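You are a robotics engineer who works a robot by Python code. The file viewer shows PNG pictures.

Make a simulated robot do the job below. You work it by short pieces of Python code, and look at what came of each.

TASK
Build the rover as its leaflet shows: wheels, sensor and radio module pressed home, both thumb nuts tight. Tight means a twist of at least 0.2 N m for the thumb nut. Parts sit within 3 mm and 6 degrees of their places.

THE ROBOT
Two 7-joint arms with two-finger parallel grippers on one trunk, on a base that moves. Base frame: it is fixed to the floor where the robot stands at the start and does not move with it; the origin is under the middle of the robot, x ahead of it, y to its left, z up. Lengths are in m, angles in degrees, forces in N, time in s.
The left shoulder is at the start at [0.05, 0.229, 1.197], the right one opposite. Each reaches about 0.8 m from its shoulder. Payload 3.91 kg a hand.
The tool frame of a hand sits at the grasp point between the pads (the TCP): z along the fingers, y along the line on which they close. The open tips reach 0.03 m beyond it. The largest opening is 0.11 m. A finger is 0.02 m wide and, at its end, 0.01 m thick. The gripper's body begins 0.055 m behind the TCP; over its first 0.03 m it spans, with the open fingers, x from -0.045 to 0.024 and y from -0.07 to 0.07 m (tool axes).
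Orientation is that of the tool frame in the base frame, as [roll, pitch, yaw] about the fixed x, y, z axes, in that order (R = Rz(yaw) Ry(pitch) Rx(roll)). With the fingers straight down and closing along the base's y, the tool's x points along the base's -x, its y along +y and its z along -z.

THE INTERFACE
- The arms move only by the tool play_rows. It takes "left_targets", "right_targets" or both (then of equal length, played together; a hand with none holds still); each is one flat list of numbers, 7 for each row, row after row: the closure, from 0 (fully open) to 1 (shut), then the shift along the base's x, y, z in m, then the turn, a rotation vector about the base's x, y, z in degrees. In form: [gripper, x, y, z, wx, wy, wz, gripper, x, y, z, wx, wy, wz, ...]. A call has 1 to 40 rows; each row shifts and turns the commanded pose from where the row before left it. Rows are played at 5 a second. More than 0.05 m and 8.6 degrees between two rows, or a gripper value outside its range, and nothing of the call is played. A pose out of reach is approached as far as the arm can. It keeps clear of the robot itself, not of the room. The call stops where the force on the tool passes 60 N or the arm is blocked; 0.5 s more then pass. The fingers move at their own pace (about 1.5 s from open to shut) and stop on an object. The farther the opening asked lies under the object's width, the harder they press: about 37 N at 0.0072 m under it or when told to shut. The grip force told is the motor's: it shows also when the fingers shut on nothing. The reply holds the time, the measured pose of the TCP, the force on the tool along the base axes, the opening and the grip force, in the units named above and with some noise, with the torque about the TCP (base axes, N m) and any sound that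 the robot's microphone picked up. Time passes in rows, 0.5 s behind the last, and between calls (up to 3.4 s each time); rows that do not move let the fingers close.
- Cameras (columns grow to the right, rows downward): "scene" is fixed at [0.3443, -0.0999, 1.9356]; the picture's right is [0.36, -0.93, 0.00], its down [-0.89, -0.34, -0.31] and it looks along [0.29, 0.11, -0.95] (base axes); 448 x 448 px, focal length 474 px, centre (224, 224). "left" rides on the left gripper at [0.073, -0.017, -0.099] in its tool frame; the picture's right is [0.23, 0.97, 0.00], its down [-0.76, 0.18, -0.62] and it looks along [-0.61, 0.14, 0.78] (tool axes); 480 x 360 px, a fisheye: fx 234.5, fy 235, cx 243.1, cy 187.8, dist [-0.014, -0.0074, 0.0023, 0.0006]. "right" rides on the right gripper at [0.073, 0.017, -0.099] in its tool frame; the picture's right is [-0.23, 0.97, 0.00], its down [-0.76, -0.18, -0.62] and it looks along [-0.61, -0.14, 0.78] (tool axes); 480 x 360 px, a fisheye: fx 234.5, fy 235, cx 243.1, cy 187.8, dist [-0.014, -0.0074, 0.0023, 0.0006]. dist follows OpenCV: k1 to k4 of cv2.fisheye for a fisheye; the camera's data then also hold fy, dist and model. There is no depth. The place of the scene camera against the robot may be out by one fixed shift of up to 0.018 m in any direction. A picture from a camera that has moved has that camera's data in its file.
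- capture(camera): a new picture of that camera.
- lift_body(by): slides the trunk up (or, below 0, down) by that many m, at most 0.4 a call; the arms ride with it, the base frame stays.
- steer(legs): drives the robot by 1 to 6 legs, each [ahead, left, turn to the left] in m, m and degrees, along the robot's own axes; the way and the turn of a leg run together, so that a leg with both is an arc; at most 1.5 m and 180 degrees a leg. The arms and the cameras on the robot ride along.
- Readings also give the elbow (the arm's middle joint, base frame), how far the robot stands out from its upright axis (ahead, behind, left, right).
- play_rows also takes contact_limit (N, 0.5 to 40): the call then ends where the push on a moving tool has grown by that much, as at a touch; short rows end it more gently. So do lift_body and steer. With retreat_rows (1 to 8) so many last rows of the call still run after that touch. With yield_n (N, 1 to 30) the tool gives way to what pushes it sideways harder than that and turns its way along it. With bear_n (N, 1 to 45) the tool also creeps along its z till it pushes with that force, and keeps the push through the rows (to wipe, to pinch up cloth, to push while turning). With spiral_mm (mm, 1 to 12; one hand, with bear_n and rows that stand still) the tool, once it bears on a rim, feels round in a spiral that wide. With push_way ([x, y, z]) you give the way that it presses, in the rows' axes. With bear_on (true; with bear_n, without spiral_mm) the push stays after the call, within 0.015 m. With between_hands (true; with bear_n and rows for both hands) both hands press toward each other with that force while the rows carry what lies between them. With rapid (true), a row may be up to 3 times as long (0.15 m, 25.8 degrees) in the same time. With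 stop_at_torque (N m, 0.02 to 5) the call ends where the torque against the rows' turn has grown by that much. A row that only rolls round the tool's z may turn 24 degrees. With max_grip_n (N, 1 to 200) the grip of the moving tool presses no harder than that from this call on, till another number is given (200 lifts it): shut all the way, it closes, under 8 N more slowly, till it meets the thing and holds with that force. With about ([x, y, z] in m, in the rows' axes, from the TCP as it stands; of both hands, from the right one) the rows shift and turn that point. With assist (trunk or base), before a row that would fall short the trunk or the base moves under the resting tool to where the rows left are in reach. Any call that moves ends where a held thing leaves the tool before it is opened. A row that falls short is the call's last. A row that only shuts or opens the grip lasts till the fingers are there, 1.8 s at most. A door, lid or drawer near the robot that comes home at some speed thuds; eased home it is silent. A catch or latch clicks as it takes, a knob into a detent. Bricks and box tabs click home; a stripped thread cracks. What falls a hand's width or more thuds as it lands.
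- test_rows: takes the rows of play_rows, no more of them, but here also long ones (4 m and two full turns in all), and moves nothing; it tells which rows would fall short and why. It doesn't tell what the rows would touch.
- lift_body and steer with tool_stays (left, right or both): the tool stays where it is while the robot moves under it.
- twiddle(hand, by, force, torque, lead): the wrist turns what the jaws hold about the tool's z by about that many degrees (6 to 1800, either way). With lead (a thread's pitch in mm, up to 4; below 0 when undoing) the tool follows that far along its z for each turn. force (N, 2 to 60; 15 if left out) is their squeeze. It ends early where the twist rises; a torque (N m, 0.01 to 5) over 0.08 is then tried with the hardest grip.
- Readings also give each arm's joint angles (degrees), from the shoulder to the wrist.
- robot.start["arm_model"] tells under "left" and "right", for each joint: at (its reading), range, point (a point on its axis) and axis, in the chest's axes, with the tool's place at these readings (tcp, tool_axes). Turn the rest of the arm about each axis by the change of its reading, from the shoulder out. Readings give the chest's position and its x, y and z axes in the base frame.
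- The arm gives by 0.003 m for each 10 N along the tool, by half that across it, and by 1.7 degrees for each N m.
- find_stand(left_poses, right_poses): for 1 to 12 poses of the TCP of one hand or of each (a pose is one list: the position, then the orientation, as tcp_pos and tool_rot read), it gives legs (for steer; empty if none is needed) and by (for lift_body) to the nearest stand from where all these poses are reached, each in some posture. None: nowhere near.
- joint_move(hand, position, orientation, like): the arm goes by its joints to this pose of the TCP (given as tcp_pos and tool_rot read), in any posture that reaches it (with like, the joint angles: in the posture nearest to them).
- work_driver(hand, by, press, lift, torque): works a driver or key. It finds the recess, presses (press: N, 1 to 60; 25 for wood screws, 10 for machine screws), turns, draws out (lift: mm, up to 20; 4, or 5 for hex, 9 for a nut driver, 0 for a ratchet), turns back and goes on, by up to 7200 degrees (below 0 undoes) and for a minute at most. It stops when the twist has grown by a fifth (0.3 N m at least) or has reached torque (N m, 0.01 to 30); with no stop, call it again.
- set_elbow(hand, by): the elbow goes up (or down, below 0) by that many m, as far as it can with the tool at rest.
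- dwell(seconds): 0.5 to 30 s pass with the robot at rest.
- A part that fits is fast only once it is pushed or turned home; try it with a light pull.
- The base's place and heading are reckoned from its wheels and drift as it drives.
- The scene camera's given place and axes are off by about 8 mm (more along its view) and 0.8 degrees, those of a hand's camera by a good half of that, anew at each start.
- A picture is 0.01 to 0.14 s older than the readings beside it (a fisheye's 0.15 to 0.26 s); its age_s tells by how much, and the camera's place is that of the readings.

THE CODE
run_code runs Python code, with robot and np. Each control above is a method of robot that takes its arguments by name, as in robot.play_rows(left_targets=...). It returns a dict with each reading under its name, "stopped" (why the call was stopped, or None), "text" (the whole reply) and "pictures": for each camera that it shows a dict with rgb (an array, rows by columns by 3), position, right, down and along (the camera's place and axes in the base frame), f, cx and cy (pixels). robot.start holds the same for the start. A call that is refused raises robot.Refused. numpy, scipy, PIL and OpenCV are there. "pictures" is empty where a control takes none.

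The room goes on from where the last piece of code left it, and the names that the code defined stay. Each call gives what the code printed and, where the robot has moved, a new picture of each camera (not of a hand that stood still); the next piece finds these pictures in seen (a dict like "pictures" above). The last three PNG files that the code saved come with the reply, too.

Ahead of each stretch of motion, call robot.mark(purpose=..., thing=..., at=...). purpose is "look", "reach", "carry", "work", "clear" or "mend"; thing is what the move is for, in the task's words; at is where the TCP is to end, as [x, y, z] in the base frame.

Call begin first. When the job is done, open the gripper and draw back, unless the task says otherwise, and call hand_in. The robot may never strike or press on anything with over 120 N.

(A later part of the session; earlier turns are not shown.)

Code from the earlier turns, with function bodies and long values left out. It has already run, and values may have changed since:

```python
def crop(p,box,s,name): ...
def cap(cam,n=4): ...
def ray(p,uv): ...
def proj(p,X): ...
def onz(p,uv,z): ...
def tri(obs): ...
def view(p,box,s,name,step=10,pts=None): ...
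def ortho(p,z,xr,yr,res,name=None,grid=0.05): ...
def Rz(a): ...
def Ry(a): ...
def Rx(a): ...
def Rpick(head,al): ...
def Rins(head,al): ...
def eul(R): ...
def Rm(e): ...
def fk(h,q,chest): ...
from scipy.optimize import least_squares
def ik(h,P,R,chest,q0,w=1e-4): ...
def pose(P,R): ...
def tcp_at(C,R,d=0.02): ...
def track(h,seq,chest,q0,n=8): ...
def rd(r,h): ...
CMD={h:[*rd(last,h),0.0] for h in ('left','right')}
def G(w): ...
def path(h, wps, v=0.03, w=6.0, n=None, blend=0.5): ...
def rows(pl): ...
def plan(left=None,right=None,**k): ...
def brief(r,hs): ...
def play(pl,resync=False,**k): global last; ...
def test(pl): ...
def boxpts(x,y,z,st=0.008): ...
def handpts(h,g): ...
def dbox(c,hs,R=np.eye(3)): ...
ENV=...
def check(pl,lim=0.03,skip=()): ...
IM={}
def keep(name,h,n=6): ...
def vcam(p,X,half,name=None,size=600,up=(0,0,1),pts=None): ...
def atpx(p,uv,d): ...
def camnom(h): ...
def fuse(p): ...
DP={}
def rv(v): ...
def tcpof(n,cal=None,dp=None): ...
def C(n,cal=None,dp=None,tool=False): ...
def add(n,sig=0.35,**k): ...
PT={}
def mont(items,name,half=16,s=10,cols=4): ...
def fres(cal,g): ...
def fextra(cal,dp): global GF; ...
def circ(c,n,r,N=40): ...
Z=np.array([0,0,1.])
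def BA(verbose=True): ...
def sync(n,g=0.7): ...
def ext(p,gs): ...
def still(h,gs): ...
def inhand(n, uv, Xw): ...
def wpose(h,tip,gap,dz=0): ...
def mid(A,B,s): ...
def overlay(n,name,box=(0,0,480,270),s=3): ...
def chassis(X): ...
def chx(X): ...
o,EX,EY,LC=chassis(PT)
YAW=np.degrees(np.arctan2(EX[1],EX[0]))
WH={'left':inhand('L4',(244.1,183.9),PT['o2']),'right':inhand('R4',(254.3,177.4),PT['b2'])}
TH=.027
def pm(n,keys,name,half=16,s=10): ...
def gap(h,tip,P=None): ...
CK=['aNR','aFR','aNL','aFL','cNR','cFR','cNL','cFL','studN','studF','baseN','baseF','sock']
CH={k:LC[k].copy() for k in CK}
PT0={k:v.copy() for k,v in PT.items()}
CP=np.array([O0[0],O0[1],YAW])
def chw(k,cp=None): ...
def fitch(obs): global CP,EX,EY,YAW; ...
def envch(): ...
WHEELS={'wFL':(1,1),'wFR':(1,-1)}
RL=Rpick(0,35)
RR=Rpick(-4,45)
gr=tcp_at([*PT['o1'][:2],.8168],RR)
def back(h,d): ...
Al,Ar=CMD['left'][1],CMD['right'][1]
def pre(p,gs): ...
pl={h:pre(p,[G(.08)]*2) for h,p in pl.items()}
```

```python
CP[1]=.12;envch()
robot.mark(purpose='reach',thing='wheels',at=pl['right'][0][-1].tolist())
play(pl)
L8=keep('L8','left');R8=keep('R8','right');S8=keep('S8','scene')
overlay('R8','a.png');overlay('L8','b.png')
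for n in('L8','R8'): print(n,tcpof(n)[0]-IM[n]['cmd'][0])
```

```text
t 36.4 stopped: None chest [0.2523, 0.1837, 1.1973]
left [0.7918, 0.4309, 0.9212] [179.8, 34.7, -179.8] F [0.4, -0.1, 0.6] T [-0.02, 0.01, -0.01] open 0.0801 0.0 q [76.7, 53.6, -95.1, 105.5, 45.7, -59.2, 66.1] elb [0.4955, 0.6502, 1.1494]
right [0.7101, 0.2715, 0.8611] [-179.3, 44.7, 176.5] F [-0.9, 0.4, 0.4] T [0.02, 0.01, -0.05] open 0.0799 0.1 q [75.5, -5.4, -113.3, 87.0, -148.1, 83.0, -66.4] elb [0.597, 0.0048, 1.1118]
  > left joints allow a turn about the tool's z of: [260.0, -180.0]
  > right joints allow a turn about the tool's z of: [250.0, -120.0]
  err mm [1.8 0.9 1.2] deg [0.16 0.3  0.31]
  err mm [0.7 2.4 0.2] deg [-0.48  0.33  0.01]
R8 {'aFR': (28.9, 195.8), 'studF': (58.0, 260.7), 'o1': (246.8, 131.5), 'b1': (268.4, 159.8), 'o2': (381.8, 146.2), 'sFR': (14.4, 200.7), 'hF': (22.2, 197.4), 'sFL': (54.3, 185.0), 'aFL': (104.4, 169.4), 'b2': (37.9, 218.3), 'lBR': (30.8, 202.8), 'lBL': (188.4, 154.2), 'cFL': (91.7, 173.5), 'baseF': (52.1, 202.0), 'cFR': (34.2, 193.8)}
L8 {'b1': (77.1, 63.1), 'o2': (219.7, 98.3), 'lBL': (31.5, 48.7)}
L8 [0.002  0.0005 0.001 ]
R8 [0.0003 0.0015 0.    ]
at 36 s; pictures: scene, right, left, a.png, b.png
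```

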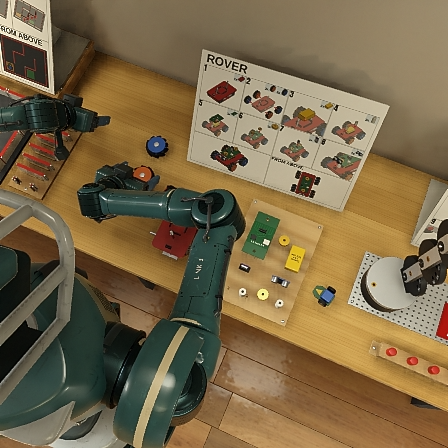

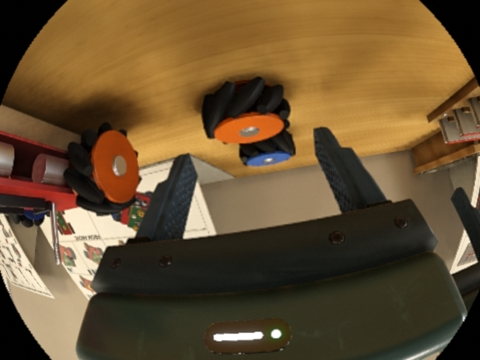

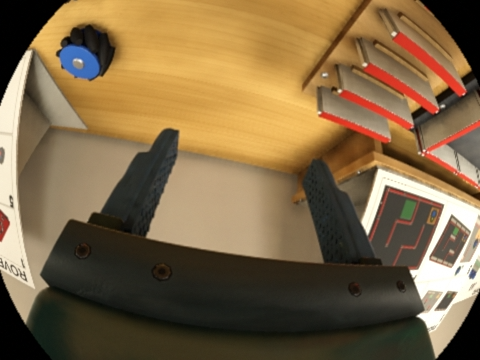

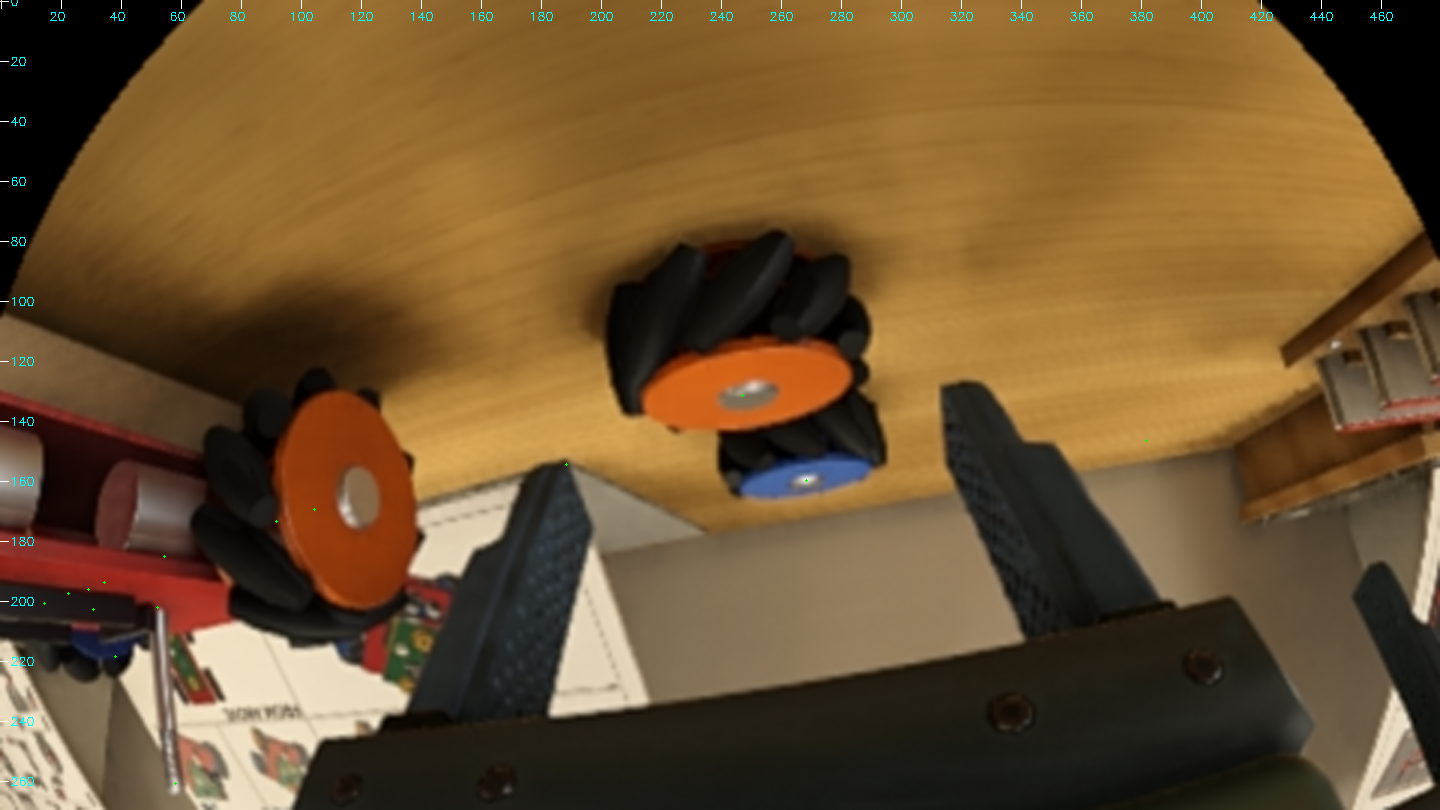

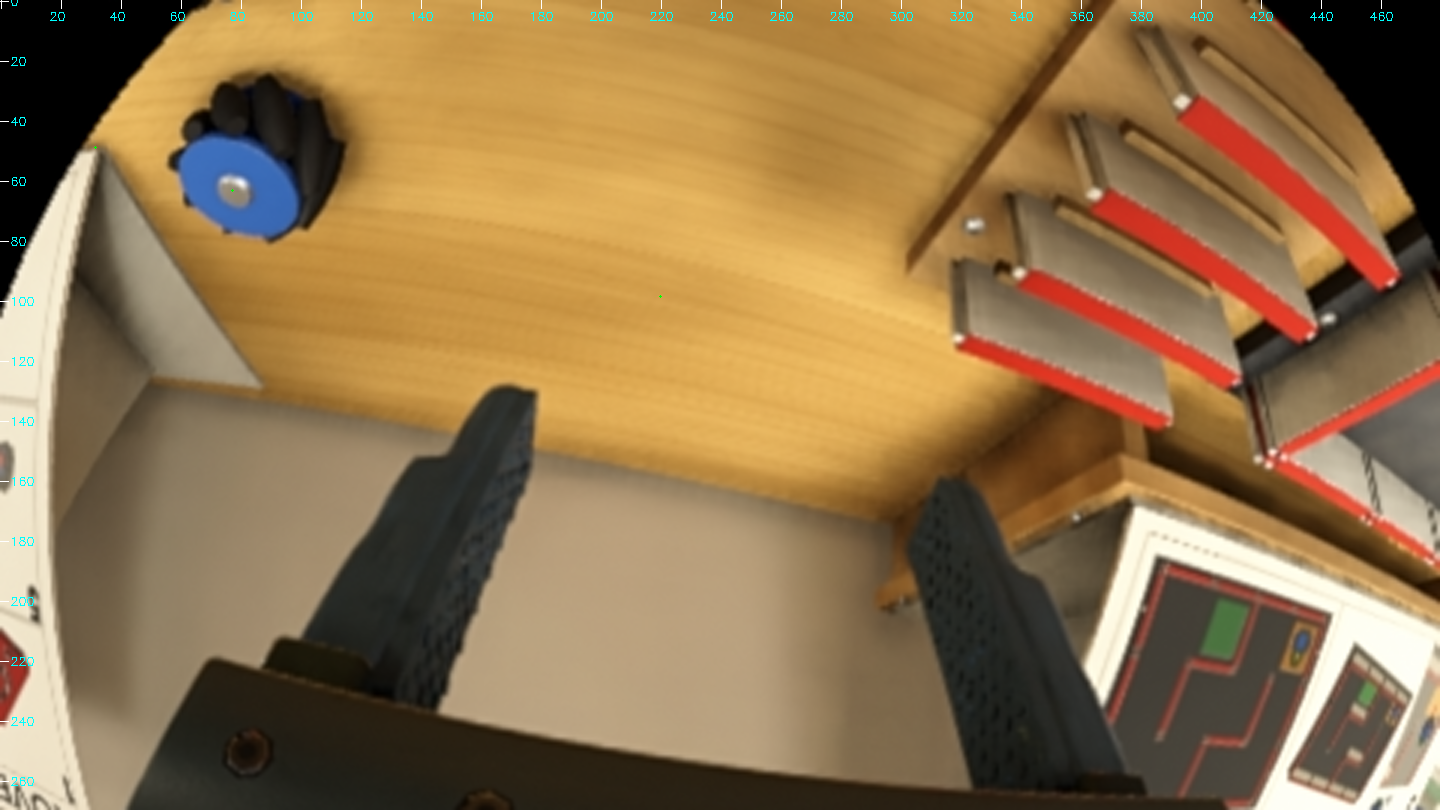

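```python
def fitpose(n,sig=.5,**obs):
    pri=np.array([.0007]*3+[np.radians(.09)]*3)
    def f(x):
        c=C(n,dp={n:x*pri});return np.r_[x,np.concatenate([(proj(c,chw(k) if k in CH else PT[k])-uv)/sig for k,uv in obs.items()])]
    s=least_squares(f,np.zeros(6));DP[n]=s.x*pri;print(n,'dp',np.round(DP[n][:3]*1e3,1),'res',np.round(s.fun[6:]*sig,1))
fitpose('R8',o1=(249,132),b1=(268.6,160.5));sync('R8');fitpose('L8',b1=(77.3,63.6));sync('L8')
pl=plan(right=[(gr,RR)],v=.015);pl['right']=ext(pl['right'],[1,1,1])
robot.mark(purpose='reach',thing='wheel',at=gr.tolist())
play(pl);R9=keep('R9','right')
def wview(n,X,nt,name):
    c=C(n,tool=True);u,v=proj(c,X).astype(int);print(proj(c,X))
    view(c,(u-75,v-80,u+75,v+30),8,name,pts=proj(c,np.vstack([circ(X,nt,.0065,12),circ(X-.0015*nt,nt,.0233),circ(X-TH*nt,nt,.0233)])))
P,R=tcpof('R9');X=R.T@(PT['o1']-P);print(X,R.T@Z,P-CMD['right'][0]);X[1]=-.0003;wview('R9',X,R.T@Z,'a.png')
```

```text
R8 dp [-0.4 -0.8 -0.5] res [-0.7  0.1  0.7 -0.3]
sync R8 [-0.   0.7 -0.5] [-0.48  0.3   0.11]
L8 dp [-0.3 -0.1 -0.1] res [-0.1 -0.1]
sync L8 [1.7 0.4 0.9] [0.17 0.38 0.21]
t 38.7 stopped: None chest [0.2523, 0.1837, 1.1973]
right [0.715, 0.2697, 0.831] [-179.9, 44.9, 176.3] F [-0.4, -0.2, -0.1] T [-0.01, 0.01, -0.02] open 0.0586 37.3 q [72.4, -6.4, -115.9, 82.5, -150.7, 79.5, -65.2] elb [0.5941, 0.0079, 1.0972]
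  > left_mean force: [-0.41, 0.13, 0.43]
  > right_mean force: [0.28, -0.13, -0.1]
  > right joints allow a turn about the tool's z of: [250.0, -130.0]
  err mm [1.6 0.6 0.1] deg [-0.06  0.1   0.23]
[-0.0059 -0.0005  0.012 ] [-0.7059 -0.0019 -0.7083] [0.0015 0.0004 0.0001]
[254.4735 174.3074]
at 39 s; pictures: scene, right, a.png
```

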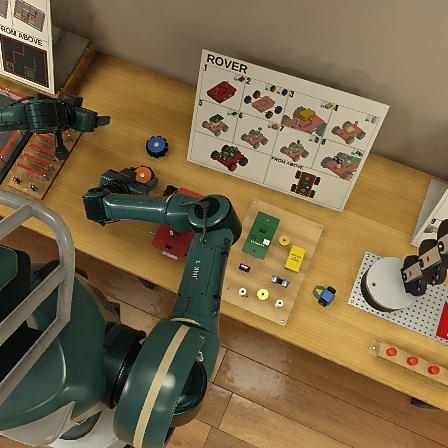

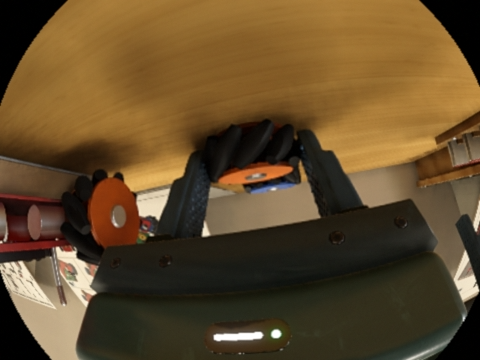

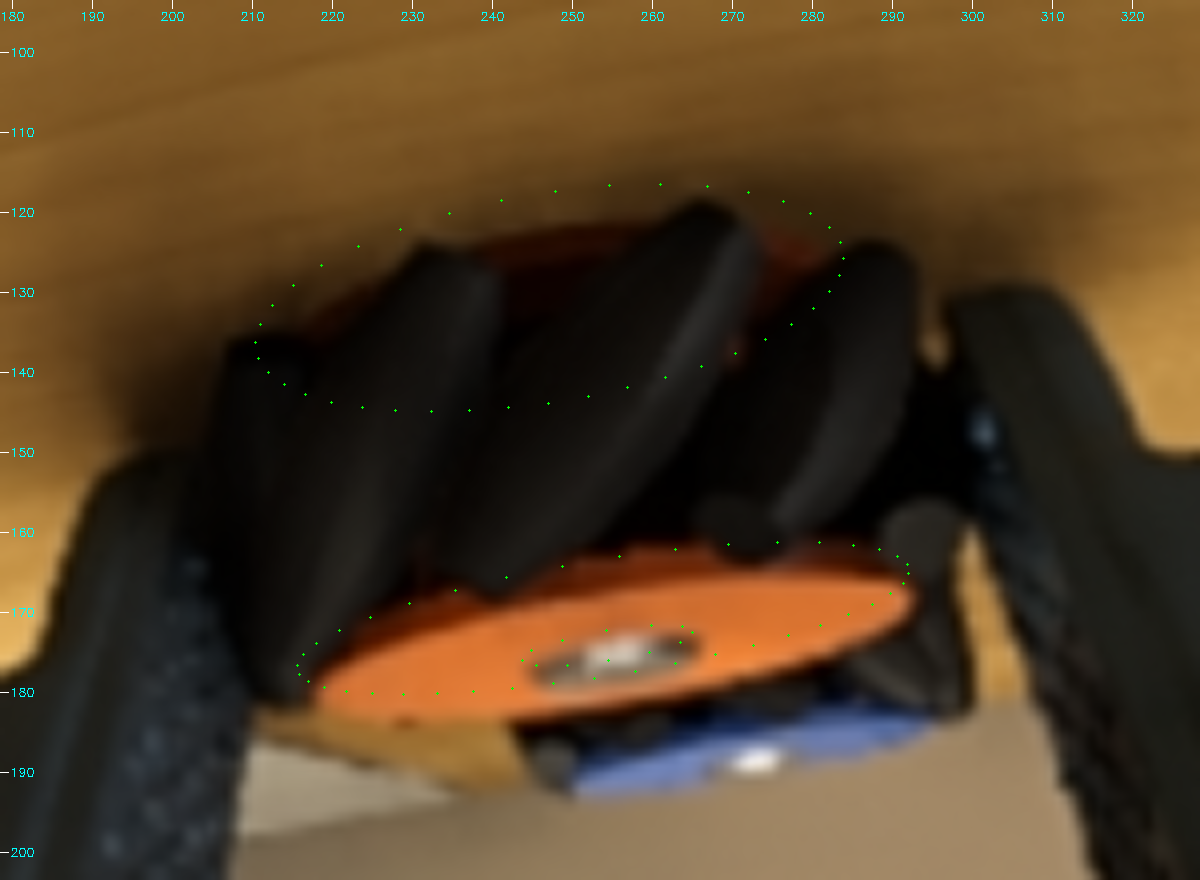

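```python
print(proj(C('R9'),PT['b1']))
def fitwheel(n,X0,nt0,outer,inner,rad=.0232):
    c=C(n,tool=True)
    def mk(x): return X0+x[:3]*1e-3,Ry(x[3])@nt0
    def dist(P,uv):
        Q=proj(c,P);A,B=Q,np.roll(Q,-1,0);o=[]
        for u in uv:
            t=np.clip(((u-A)*(B-A)).sum(1)/((B-A)**2).sum(1),0,1);e=u-(A+t[:,None]*(B-A));i=np.argmin((e**2).sum(1));dd=(B-A)[i]
            o.append(np.linalg.norm(e[i])*np.sign(dd[0]*e[i][1]-dd[1]*e[i][0]))
        return o
    def f(x):
        X,nt=mk(x);return np.r_[np.r_[dist(circ(X-.0015*nt,nt,rad,90),np.array(outer)),dist(circ(X-TH*nt,nt,rad,90),np.array(inner))]/.4,x/[1.5,.6,1.5,.6]]
    s=least_squares(f,np.array([-1.,0,-1,0]));print(np.round(s.x,2),np.round(s.fun*.4,1));return mk(s.x)
nt=R.T@Z;nt[1]=0
WH['right']=fitwheel('R9',X,nt,[(217.5,180.3),(292.8,168.2),(254,167.5),(256,181.3),(230,183.7),(278,165.2)],[(255,121.5),(240,124.2),(222,132),(278,124.5)]);print(WH['right'])
PRt,RRi=wpose('right',chw('aNR'),.022,.012)
gl=tcp_at([*PT['b1'][:2],.817],RL)
pl=plan(left=[([.79,.42,.92],RL,None,7),(gl+[-.01,.02,.06],RL),(gl+[-.003,0,.025],RL),(gl,RL,None,2.5)],
 right=[(gr+[-.004,0,.05],RR),(gr+[-.02,-.02,.11],RR),([.65,.14,.975],mid(RR,RRi,.4)),([.595,.02,.93],mid(RR,RRi,.88)),(PRt+[0,0,.02],RRi),(PRt,RRi,None,1.5)],w=7)
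check(pl,0.025);test(pl)
def hh(pl):
    from scipy.spatial import cKDTree
    o=[]
    for i in range(len(pl['left'][0])):
        A,B=[np.vstack(list(handpts(h,pl[h][2][i]).values()))@pl[h][1][i].T+pl[h][0][i] for h in('left','right')]
        o.append(cKDTree(A).query(B)[0].min())
    print('hand-hand',np.round(o,3))
hh(pl)
```

```text
[273.45   187.3684]
[-3.58  0.17  0.98 -0.63] [ 0.5  0.4  0.3 -0.1 -0.   0.2  0.4  0.1 -1.  -0.6 -1.   0.1  0.3 -0.4]
(array([-0.0095, -0.0001,  0.013 ]), array([-0.6981,  0.    , -0.716 ]))
left 27 rows; q [ 68.  25. -98.  87.  33. -62.  81.] e 0.0 elbow [0.5696 0.5244 1.0849] {'finger-table': (0.0034, 27)}
right 27 rows; q [ 45.  70. -78. 118. -76.  39. -63.] e 0.0 elbow [ 0.3923 -0.3302  1.1122] {'finger-table': (0.003, 0), 'body-wFL': (0.0176, 0), 'motor-radio': (0.0235, 27)}
every row is in reach
hand-hand [0.061 0.06  0.058 0.06  0.057 0.059 0.071 0.087 0.102 0.117 0.13  0.145 0.16  0.165 0.161 0.157 0.154 0.153 0.153 0.156 0.163 0.175 0.19  0.199 0.203 0.206
 0.207 0.207]
at 39 s; pictures: scene
```

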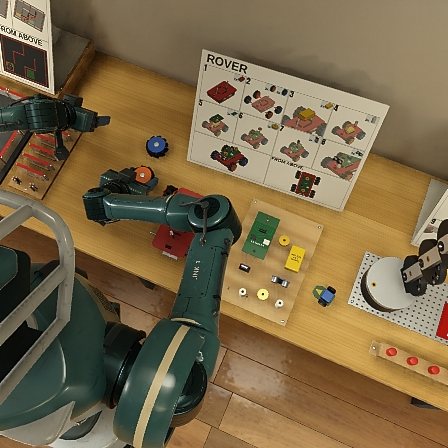

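```python
robot.mark(purpose='carry',thing='wheel',at=PRt.tolist())
pl={'left':ext(pl['left'],[1,1,1]),'right':ext(pl['right'],[1,1,1])}
play(pl);L10=keep('L10','left');R10=keep('R10','right');S10=keep('S10','scene')
P,R=tcpof('L10');X=R.T@(PT['b1']-P);nt=R.T@Z;print(X,nt,P-CMD['left'][0]);X[1]=.0003;nt[1]=0;wview('L10',X,nt,'a.png')
for k in CK: PT[k]=chw(k)
overlay('R10','b.png');wview('R10',*WH['right'],'c.png')
```

```text
t 45.6 stopped: None chest [0.2518, 0.1841, 1.1966]
left [0.8089, 0.2711, 0.8336] [179.7, 35.1, -180.0] F [0.1, 1.0, -0.4] T [0.01, -0.02, -0.03] open 0.0574 37.4 q [67.8, 24.2, -97.6, 86.4, 33.5, -62.7, 80.8] elb [0.5703, 0.5242, 1.0848]
right [0.587, 0.0113, 0.8675] [179.8, -45.7, 87.7] F [0.4, -0.6, 0.1] T [0.0, -0.04, 0.0] open 0.0586 36.9 q [43.2, 70.4, -76.7, 117.6, -76.0, 39.1, -63.4] elb [0.3941, -0.3327, 1.1111]
  > left_mean force: [-0.01, 0.45, -0.22]
  > right_mean force: [0.06, 0.05, -0.21]
  > left joints allow a turn about the tool's z of: [290.0, -150.0]
  > right joints allow a turn about the tool's z of: [240.0, -110.0]
  err mm [-0.1  0.1  0.2] deg [ 0.25 -0.1   0.17]
  err mm [-0.2  0.2  0.2] deg [-0.03 -0.14  0.09]
[-0.0058  0.0002  0.0114] [-0.5748  0.0035 -0.8183] [ 0.0002 -0.0002 -0.0007]
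[242.431  182.1815]
R10 {'aNR': (245.9, 115.1), 'aFR': (373.5, 97.3), 'stand': (218.4, 80.9), 'sock': (202.7, 44.1), 'sNL': (190.4, 237.1), 'hF': (440.1, 244.2), 'sFL': (450.7, 184.7), 'aNL': (226.6, 12.2), 'lBL': (403.3, 19.1), 'cFL': (330.3, 7.4), 'cNL': (228.1, 20.1), 'baseF': (345.0, 29.4), 'baseN': (238.2, 41.9), 'cFR': (367.8, 82.7), 'cNR': (243.2, 99.5)}
[255.7988 177.981 ]
at 46 s; pictures: scene, right, left, a.png, b.png, c.png
```

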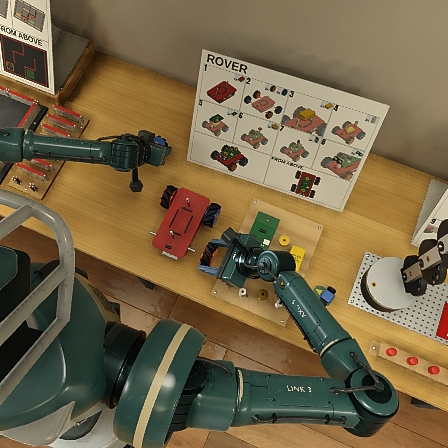

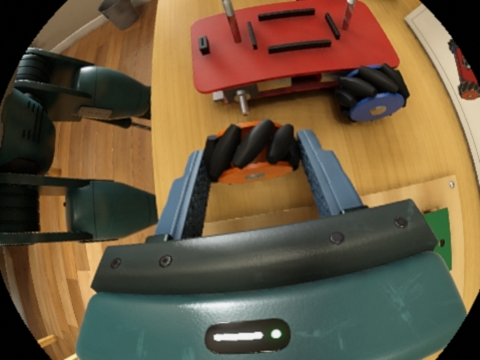

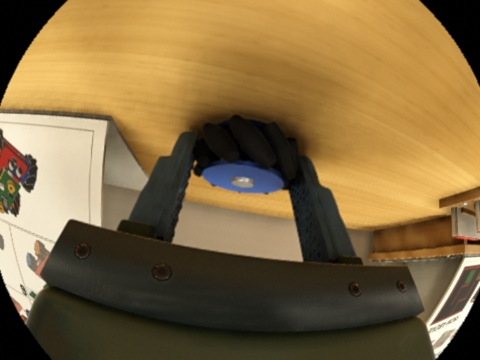

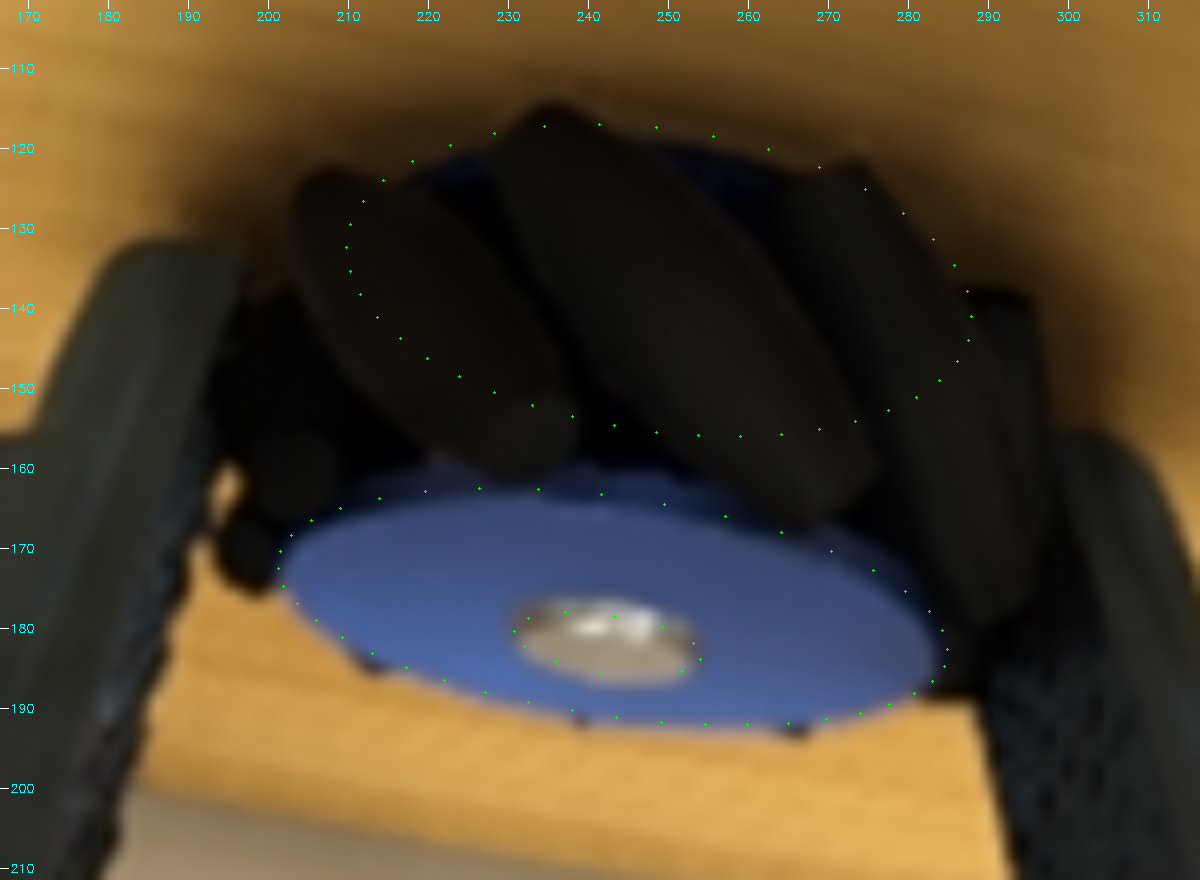

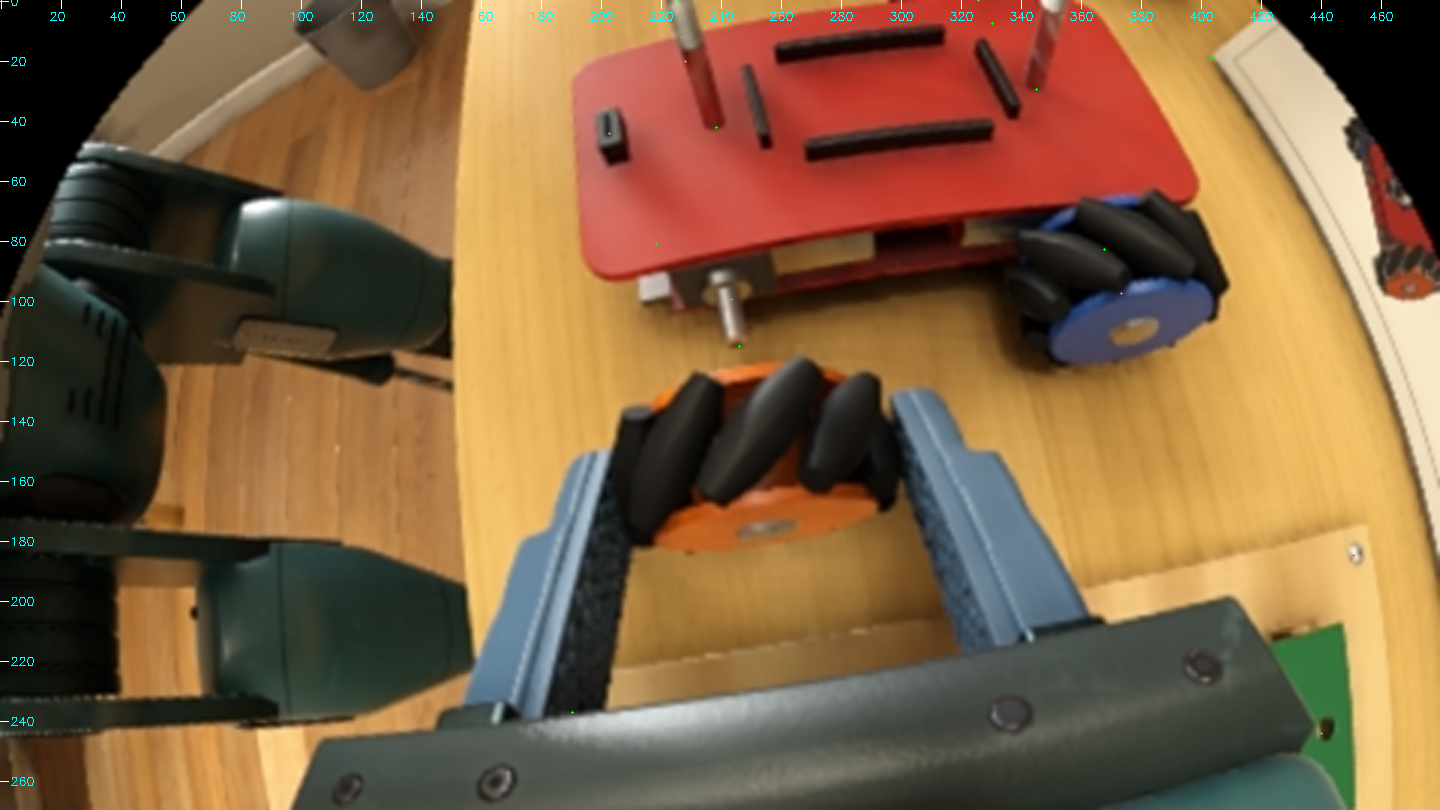

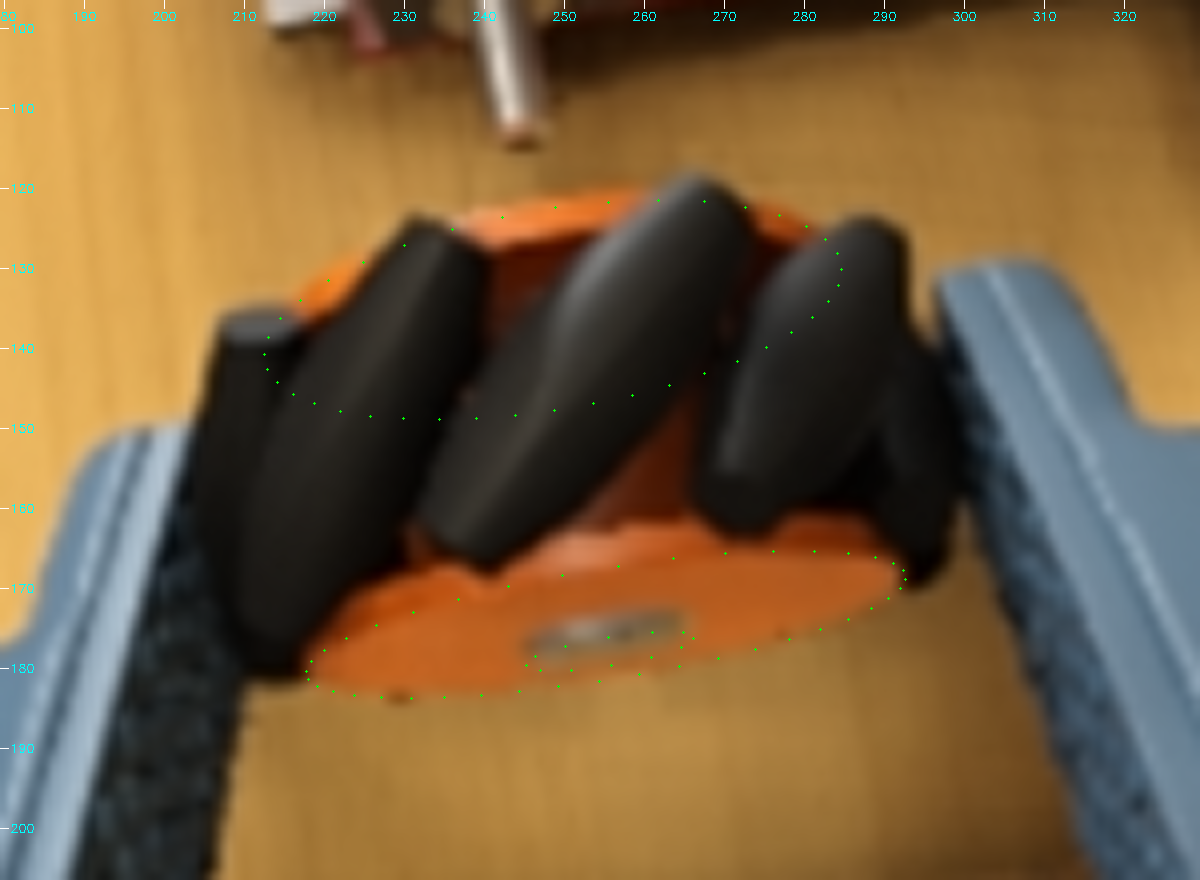

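```python
WH['left']=fitwheel('L10',X,nt,[(201.5,173),(283.2,183),(230,164),(258,167.6),(256,192.5),(226,188.8)],[(222,121.2),(251,119.7),(262,122.7)],rad=.0231);print(WH['left'])
PLt,RLi=wpose('left',chw('aNL'),.022,.012)
pl=plan(left=[(gl+[-.01,.005,.04],RL),([.70,.29,.91],mid(RL,RLi,.55)),(PLt+[0.005,.008,.015],mid(RL,RLi,.96)),(PLt,RLi)],w=7)
check(pl,.025)
robot.mark(purpose='carry',thing='wheel',at=PLt.tolist())
play(pl);L11=keep('L11','left');R11=keep('R11','right');S11=keep('S11','scene')
pm('L11',['cNL','aNL','studN','studF','baseN','baseF','sock','sFL','sNL','lBL'],'a.png');pm('R11',['cNR','aNR','baseN','baseF','sock','lBL','sFL','hF'],'b.png')
P,R=tcpof('R11');X,nt=WH['right'];b=P+R@(X-TH*nt);c=C('L11');u=proj(c,b);print(u)
view(c,(int(u[0])-40,0,int(u[0])+40,40),14,'c.png',pts=proj(c,np.vstack([circ(b,R@nt,.003,12),circ(b,R@nt,.0232,60)])))
```

```text
[-1.38 -0.15  0.95 -0.16] [-0.2 -0.  -0.1  0.3 -0.2  0.3  0.4  0.  -0.5 -0.4 -0.1  0.3 -0.1]
(array([-0.0071,  0.0001,  0.0124]), array([-0.5725,  0.    , -0.8199]))
left 23 rows; q [ 39.  50. -72. 112.  97. -40. 122.] e 0.0 elbow [0.441  0.6377 1.0332] {'finger-table': (0.0034, 0)}
t 50.7 stopped: None chest [0.2519, 0.1841, 1.1967]
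left [0.5979, 0.2357, 0.8654] [179.5, -55.2, -92.0] F [0.8, 0.4, -0.9] T [-0.01, -0.02, -0.01] open 0.0574 36.7 q [37.4, 49.1, -70.0, 111.4, 96.0, -40.8, 122.9] elb [0.4366, 0.6361, 1.0317]
  > left joints allow a turn about the tool's z of: [290.0, -50.0]
  err mm [ 0.8 -1.   1. ] deg [-0.11  0.29  0.12]
L11 {'cNL': [250.0, 107.4], 'aNL': [247.7, 122.6], 'studN': [270.0, 5.1], 'studF': [141.6, -10.9], 'baseN': [254.0, 51.3], 'baseF': [146.5, 35.1], 'sock': [289.6, 53.6], 'sFL': [128.9, 1.4], 'sNL': [307.9, 29.8], 'lBL': [26.2, 125.2]} pose err [-0.  -1.3  0.7]
R11 {'cNR': [243.3, 99.3], 'aNR': [246.0, 114.9], 'baseN': [238.4, 41.7], 'baseF': [345.1, 29.3], 'sock': [202.8, 43.9], 'lBL': [403.4, 19.0], 'sFL': [450.8, 184.7], 'hF': [440.2, 244.2]} pose err [0.4 0.3 0.5]
[266.9769   8.2029]
at 51 s; pictures: scene, left, a.png, b.png, c.png
```

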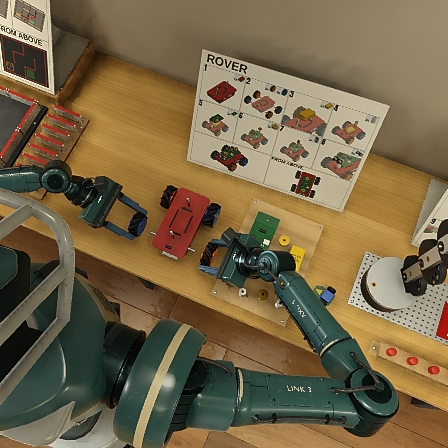

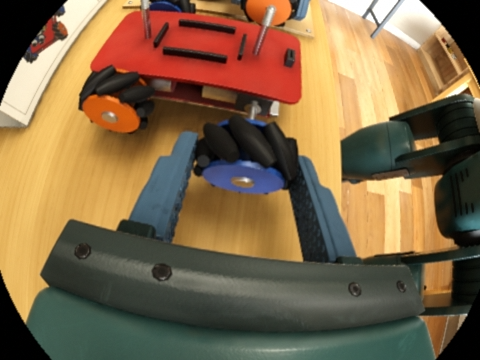

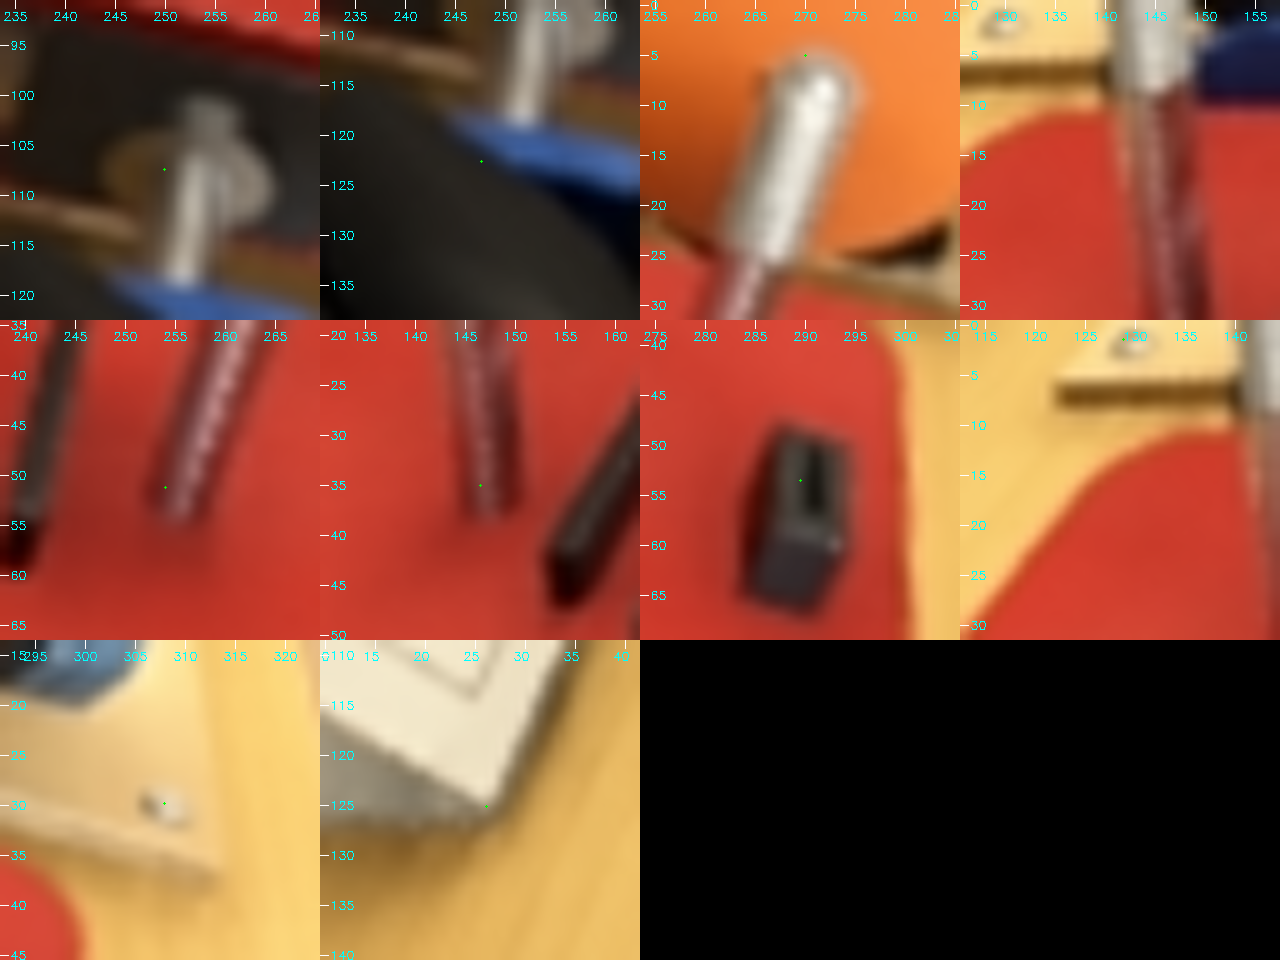

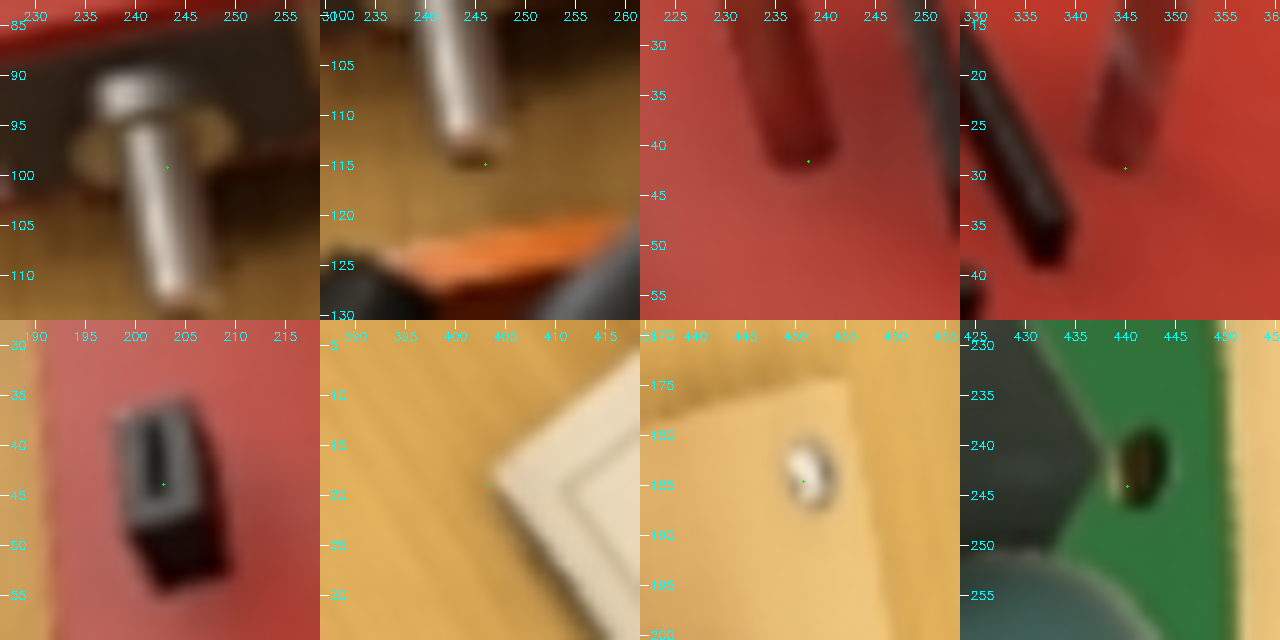

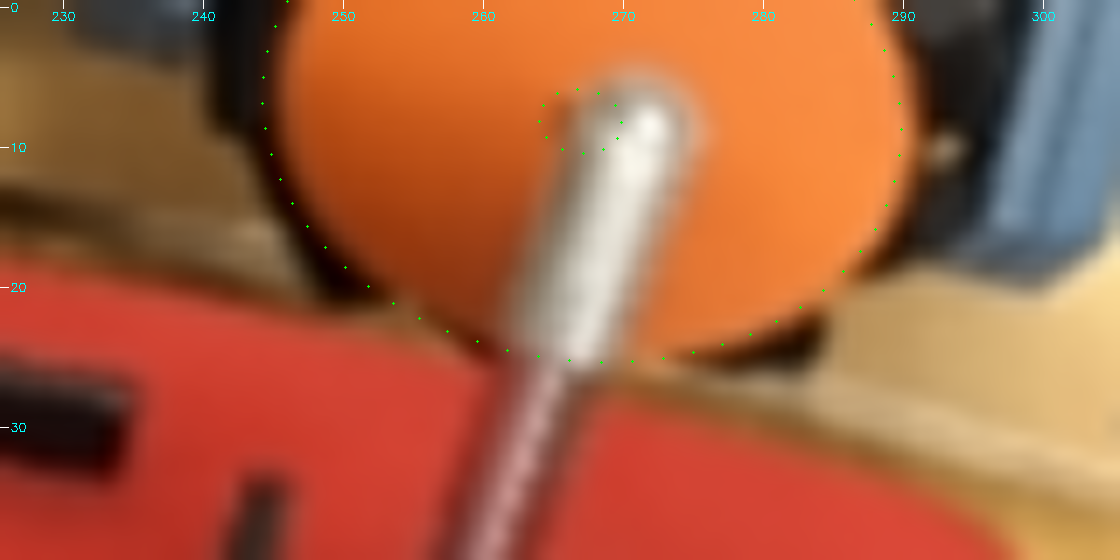

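```python
def fitall(obs,sig=.5):
    global CP,EX,EY,YAW
    ns=list(obs);pri=np.array([.0007]*3+[np.radians(.09)]*3)
    def f(x):
        cp=CP+x[:3]*[.001,.001,1];dp={n:x[3+6*i:9+6*i]*pri for i,n in enumerate(ns)}
        return np.r_[x[3:],x[:3]*.05,np.concatenate([(proj(C(n,dp=dp),chw(k,cp) if k in CH else PT[k])-uv)/sig for n,o in obs.items() for k,uv in o.items()])]
    s=least_squares(f,np.zeros(3+6*len(ns)));CP=CP+s.x[:3]*[.001,.001,1]
    for i,n in enumerate(ns): DP[n]=s.x[3+6*i:9+6*i]*pri;print(n,np.round(DP[n][:3]*1e3,1))
    YAW=CP[2];EX=Rz(YAW)[:,0];EY=Rz(YAW)[:,1];print('chassis',CP,'res',np.round(s.fun[3+6*len(ns):]*sig,1))
    for k in CH: PT[k]=chw(k)
    envch()
fitall({'L11':dict(cNL=(252.3,108.8),studN=(271.2,7.2),baseN=(255.2,52),baseF=(147.4,35.6),sock=(290.7,54.2),sFL=(129.9,1.7),sNL=(308.3,30.2)),
'R11':dict(cNR=(241.9,97),aNR=(244.7,112.8),baseN=(237.5,39.8),baseF=(344.3,27.3),sock=(202,42.1),sFL=(451.5,183.8),hF=(441.8,242.4))})
P,R=tcpof('R11');X,nt=WH['right'];b=P+R@(X-TH*nt);u=proj(C('L11'),b);print('bore pred',u,'seen ~ (268.2,8.2)')
sync('L11',.85);sync('R11',.85)
PLt,RLi=wpose('left',PT['aNL'],.003);PRt,RRi=wpose('right',PT['aNR'],.003);PRt[2]-=.0004
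pl=plan(left=[(PLt+EY*.007,RLi),(PLt,RLi)],right=[(PRt-EY*.007,RRi),(PRt,RRi)],v=.012)
robot.mark(purpose='carry',thing='wheels',at=(PLt-EY*.011).tolist())
play(pl)
pl=plan(left=[(PLt-EY*.011,RLi)],right=[(PRt+EY*.011,RRi)],n=5)
play(pl,contact_limit=5);gap('left',PT['aNL']);gap('right',PT['aNR'])
```

```text
L11 [0.3 0.3 0.4]
R11 [-0.5 -0.8 -0.8]
chassis [ 0.6406  0.1208 -2.5043] res [-0.8 -0.2  0.4 -0.9  0.2  0.4  0.4  0.3  0.2  0.5 -0.6 -0.1 -0.2 -0.1  0.4  0.1  0.3 -0.1 -0.1  0.  -0.2 -0.  -0.2  0.   0.  -0.3 -0.6  0.6]
bore pred [267.5955   8.8924] seen ~ (268.2,8.2)
sync L11 [ 0.3 -1.   1.1] [-0.12  0.23  0.15]
sync R11 [-0.2 -0.5 -0.3] [-0.03 -0.11  0.1 ]
t 52.0 stopped: None chest [0.2519, 0.1841, 1.1967]
left [0.5952, 0.2186, 0.8521] [179.5, -55.2, -92.2] F [0.8, 0.7, -0.6] T [0.01, 0.01, 0.01] open 0.0574 37.4 q [37.0, 45.9, -71.4, 109.4, 92.9, -39.7, 124.3] elb [0.4433, 0.6198, 1.0165]
right [0.5863, 0.0309, 0.8555] [179.9, -45.7, 87.7] F [0.4, -0.3, -0.6] T [0.0, -0.02, 0.02] open 0.0586 36.9 q [42.9, 66.6, -78.1, 116.9, -81.0, 37.4, -59.1] elb [0.4029, -0.3202, 1.0985]
  > left joints allow a turn about the tool's z of: [290.0, -50.0]
  > right joints allow a turn about the tool's z of: [230.0, -110.0]
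  err mm [-0.2  0.2 -0.3] deg [-0.11  0.29 -0.11]
  err mm [-0.9  0.1  0.6] deg [-0.03 -0.07  0.13]
t 53.5 stopped: None chest [0.2529, 0.1836, 1.1971]
left [0.5958, 0.2075, 0.8513] [179.5, -55.0, -92.3] F [-0.2, 2.4, -1.1] T [0.03, 0.03, 0.01] open 0.0574 37.2 q [38.4, 44.4, -73.3, 109.2, 91.2, -38.7, 126.8] elb [0.4532, 0.6167, 1.0154]
right [0.5885, 0.0389, 0.8549] [-180.0, -45.4, 87.6] F [-0.9, -2.3, -1.7] T [-0.12, 0.03, -0.02] open 0.0586 37.1 q [43.5, 65.2, -78.5, 117.2, -83.6, 37.6, -55.9] elb [0.4113, -0.3198, 1.0905]
  > left joints allow a turn about the tool's z of: [290.0, -40.0]
  > right joints allow a turn about the tool's z of: [230.0, -110.0]
  > heard: snap
  err mm [ 0.9  0.1 -1.1] deg [ 0.09  0.28 -0.21]
  err mm [ 0.8 -2.9 -0. ] deg [-0.33  0.01  0.1 ]
bore rel tip (along chassis, outward, up) mm [ 0.7 -7.9 -1.2]
bore rel tip (along chassis, outward, up) mm [ 0.9 -5.  -0.6]
at 53 s; pictures: scene, right, left
```

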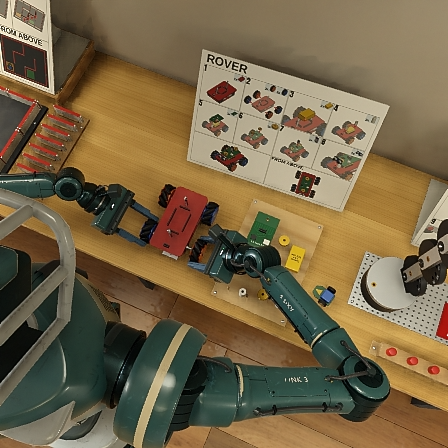

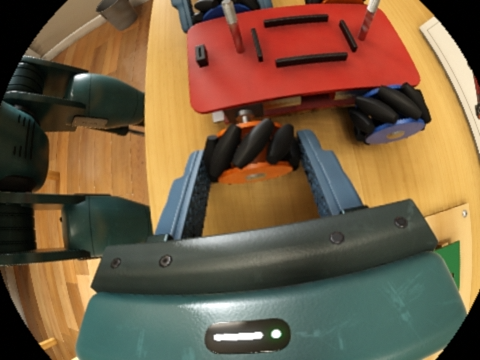

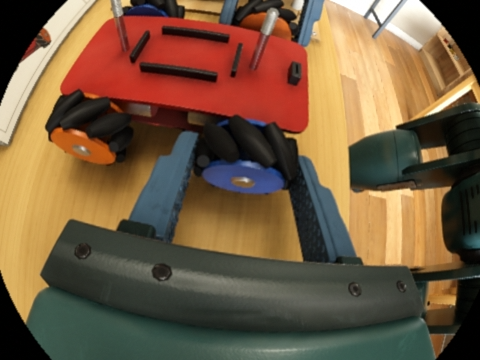

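```python
L12=keep('L12','left');R12=keep('R12','right')
CP[1]+=.005
for k in CH: PT[k]=chw(k)
pm('L12',['studN','baseN','baseF','sock'],'a.png');pm('R12',['cNR','baseN','baseF','sock','sFL'],'b.png')
P,R=tcpof('R12');X,nt=WH['right'];b=P+R@(X-TH*nt);c=C('L12');u=proj(c,b);print(u,b,proj(C('R12'),b))
view(c,(int(u[0])-45,0,int(u[0])+45,50),14,'c.png',pts=proj(c,np.vstack([circ(b,R@nt,.003,12),circ(b,R@nt,.0232,60)])))
```

```text
L12 {'studN': [273.3, 11.4], 'baseN': [253.0, 67.6], 'baseF': [124.7, 49.7], 'sock': [296.1, 70.7]} pose err [-0.2 -0.9 -1.8]
R12 {'cNR': [244.0, 119.7], 'baseN': [238.2, 52.3], 'baseF': [357.9, 38.7], 'sock': [197.9, 55.3], 'sFL': [462.7, 212.4]} pose err [ 1.  -2.3  0.5]
[261.469   34.8607] [0.5898 0.0691 0.8395] [248.8691 136.9622]
at 53 s; pictures: a.png, b.png, c.png
```

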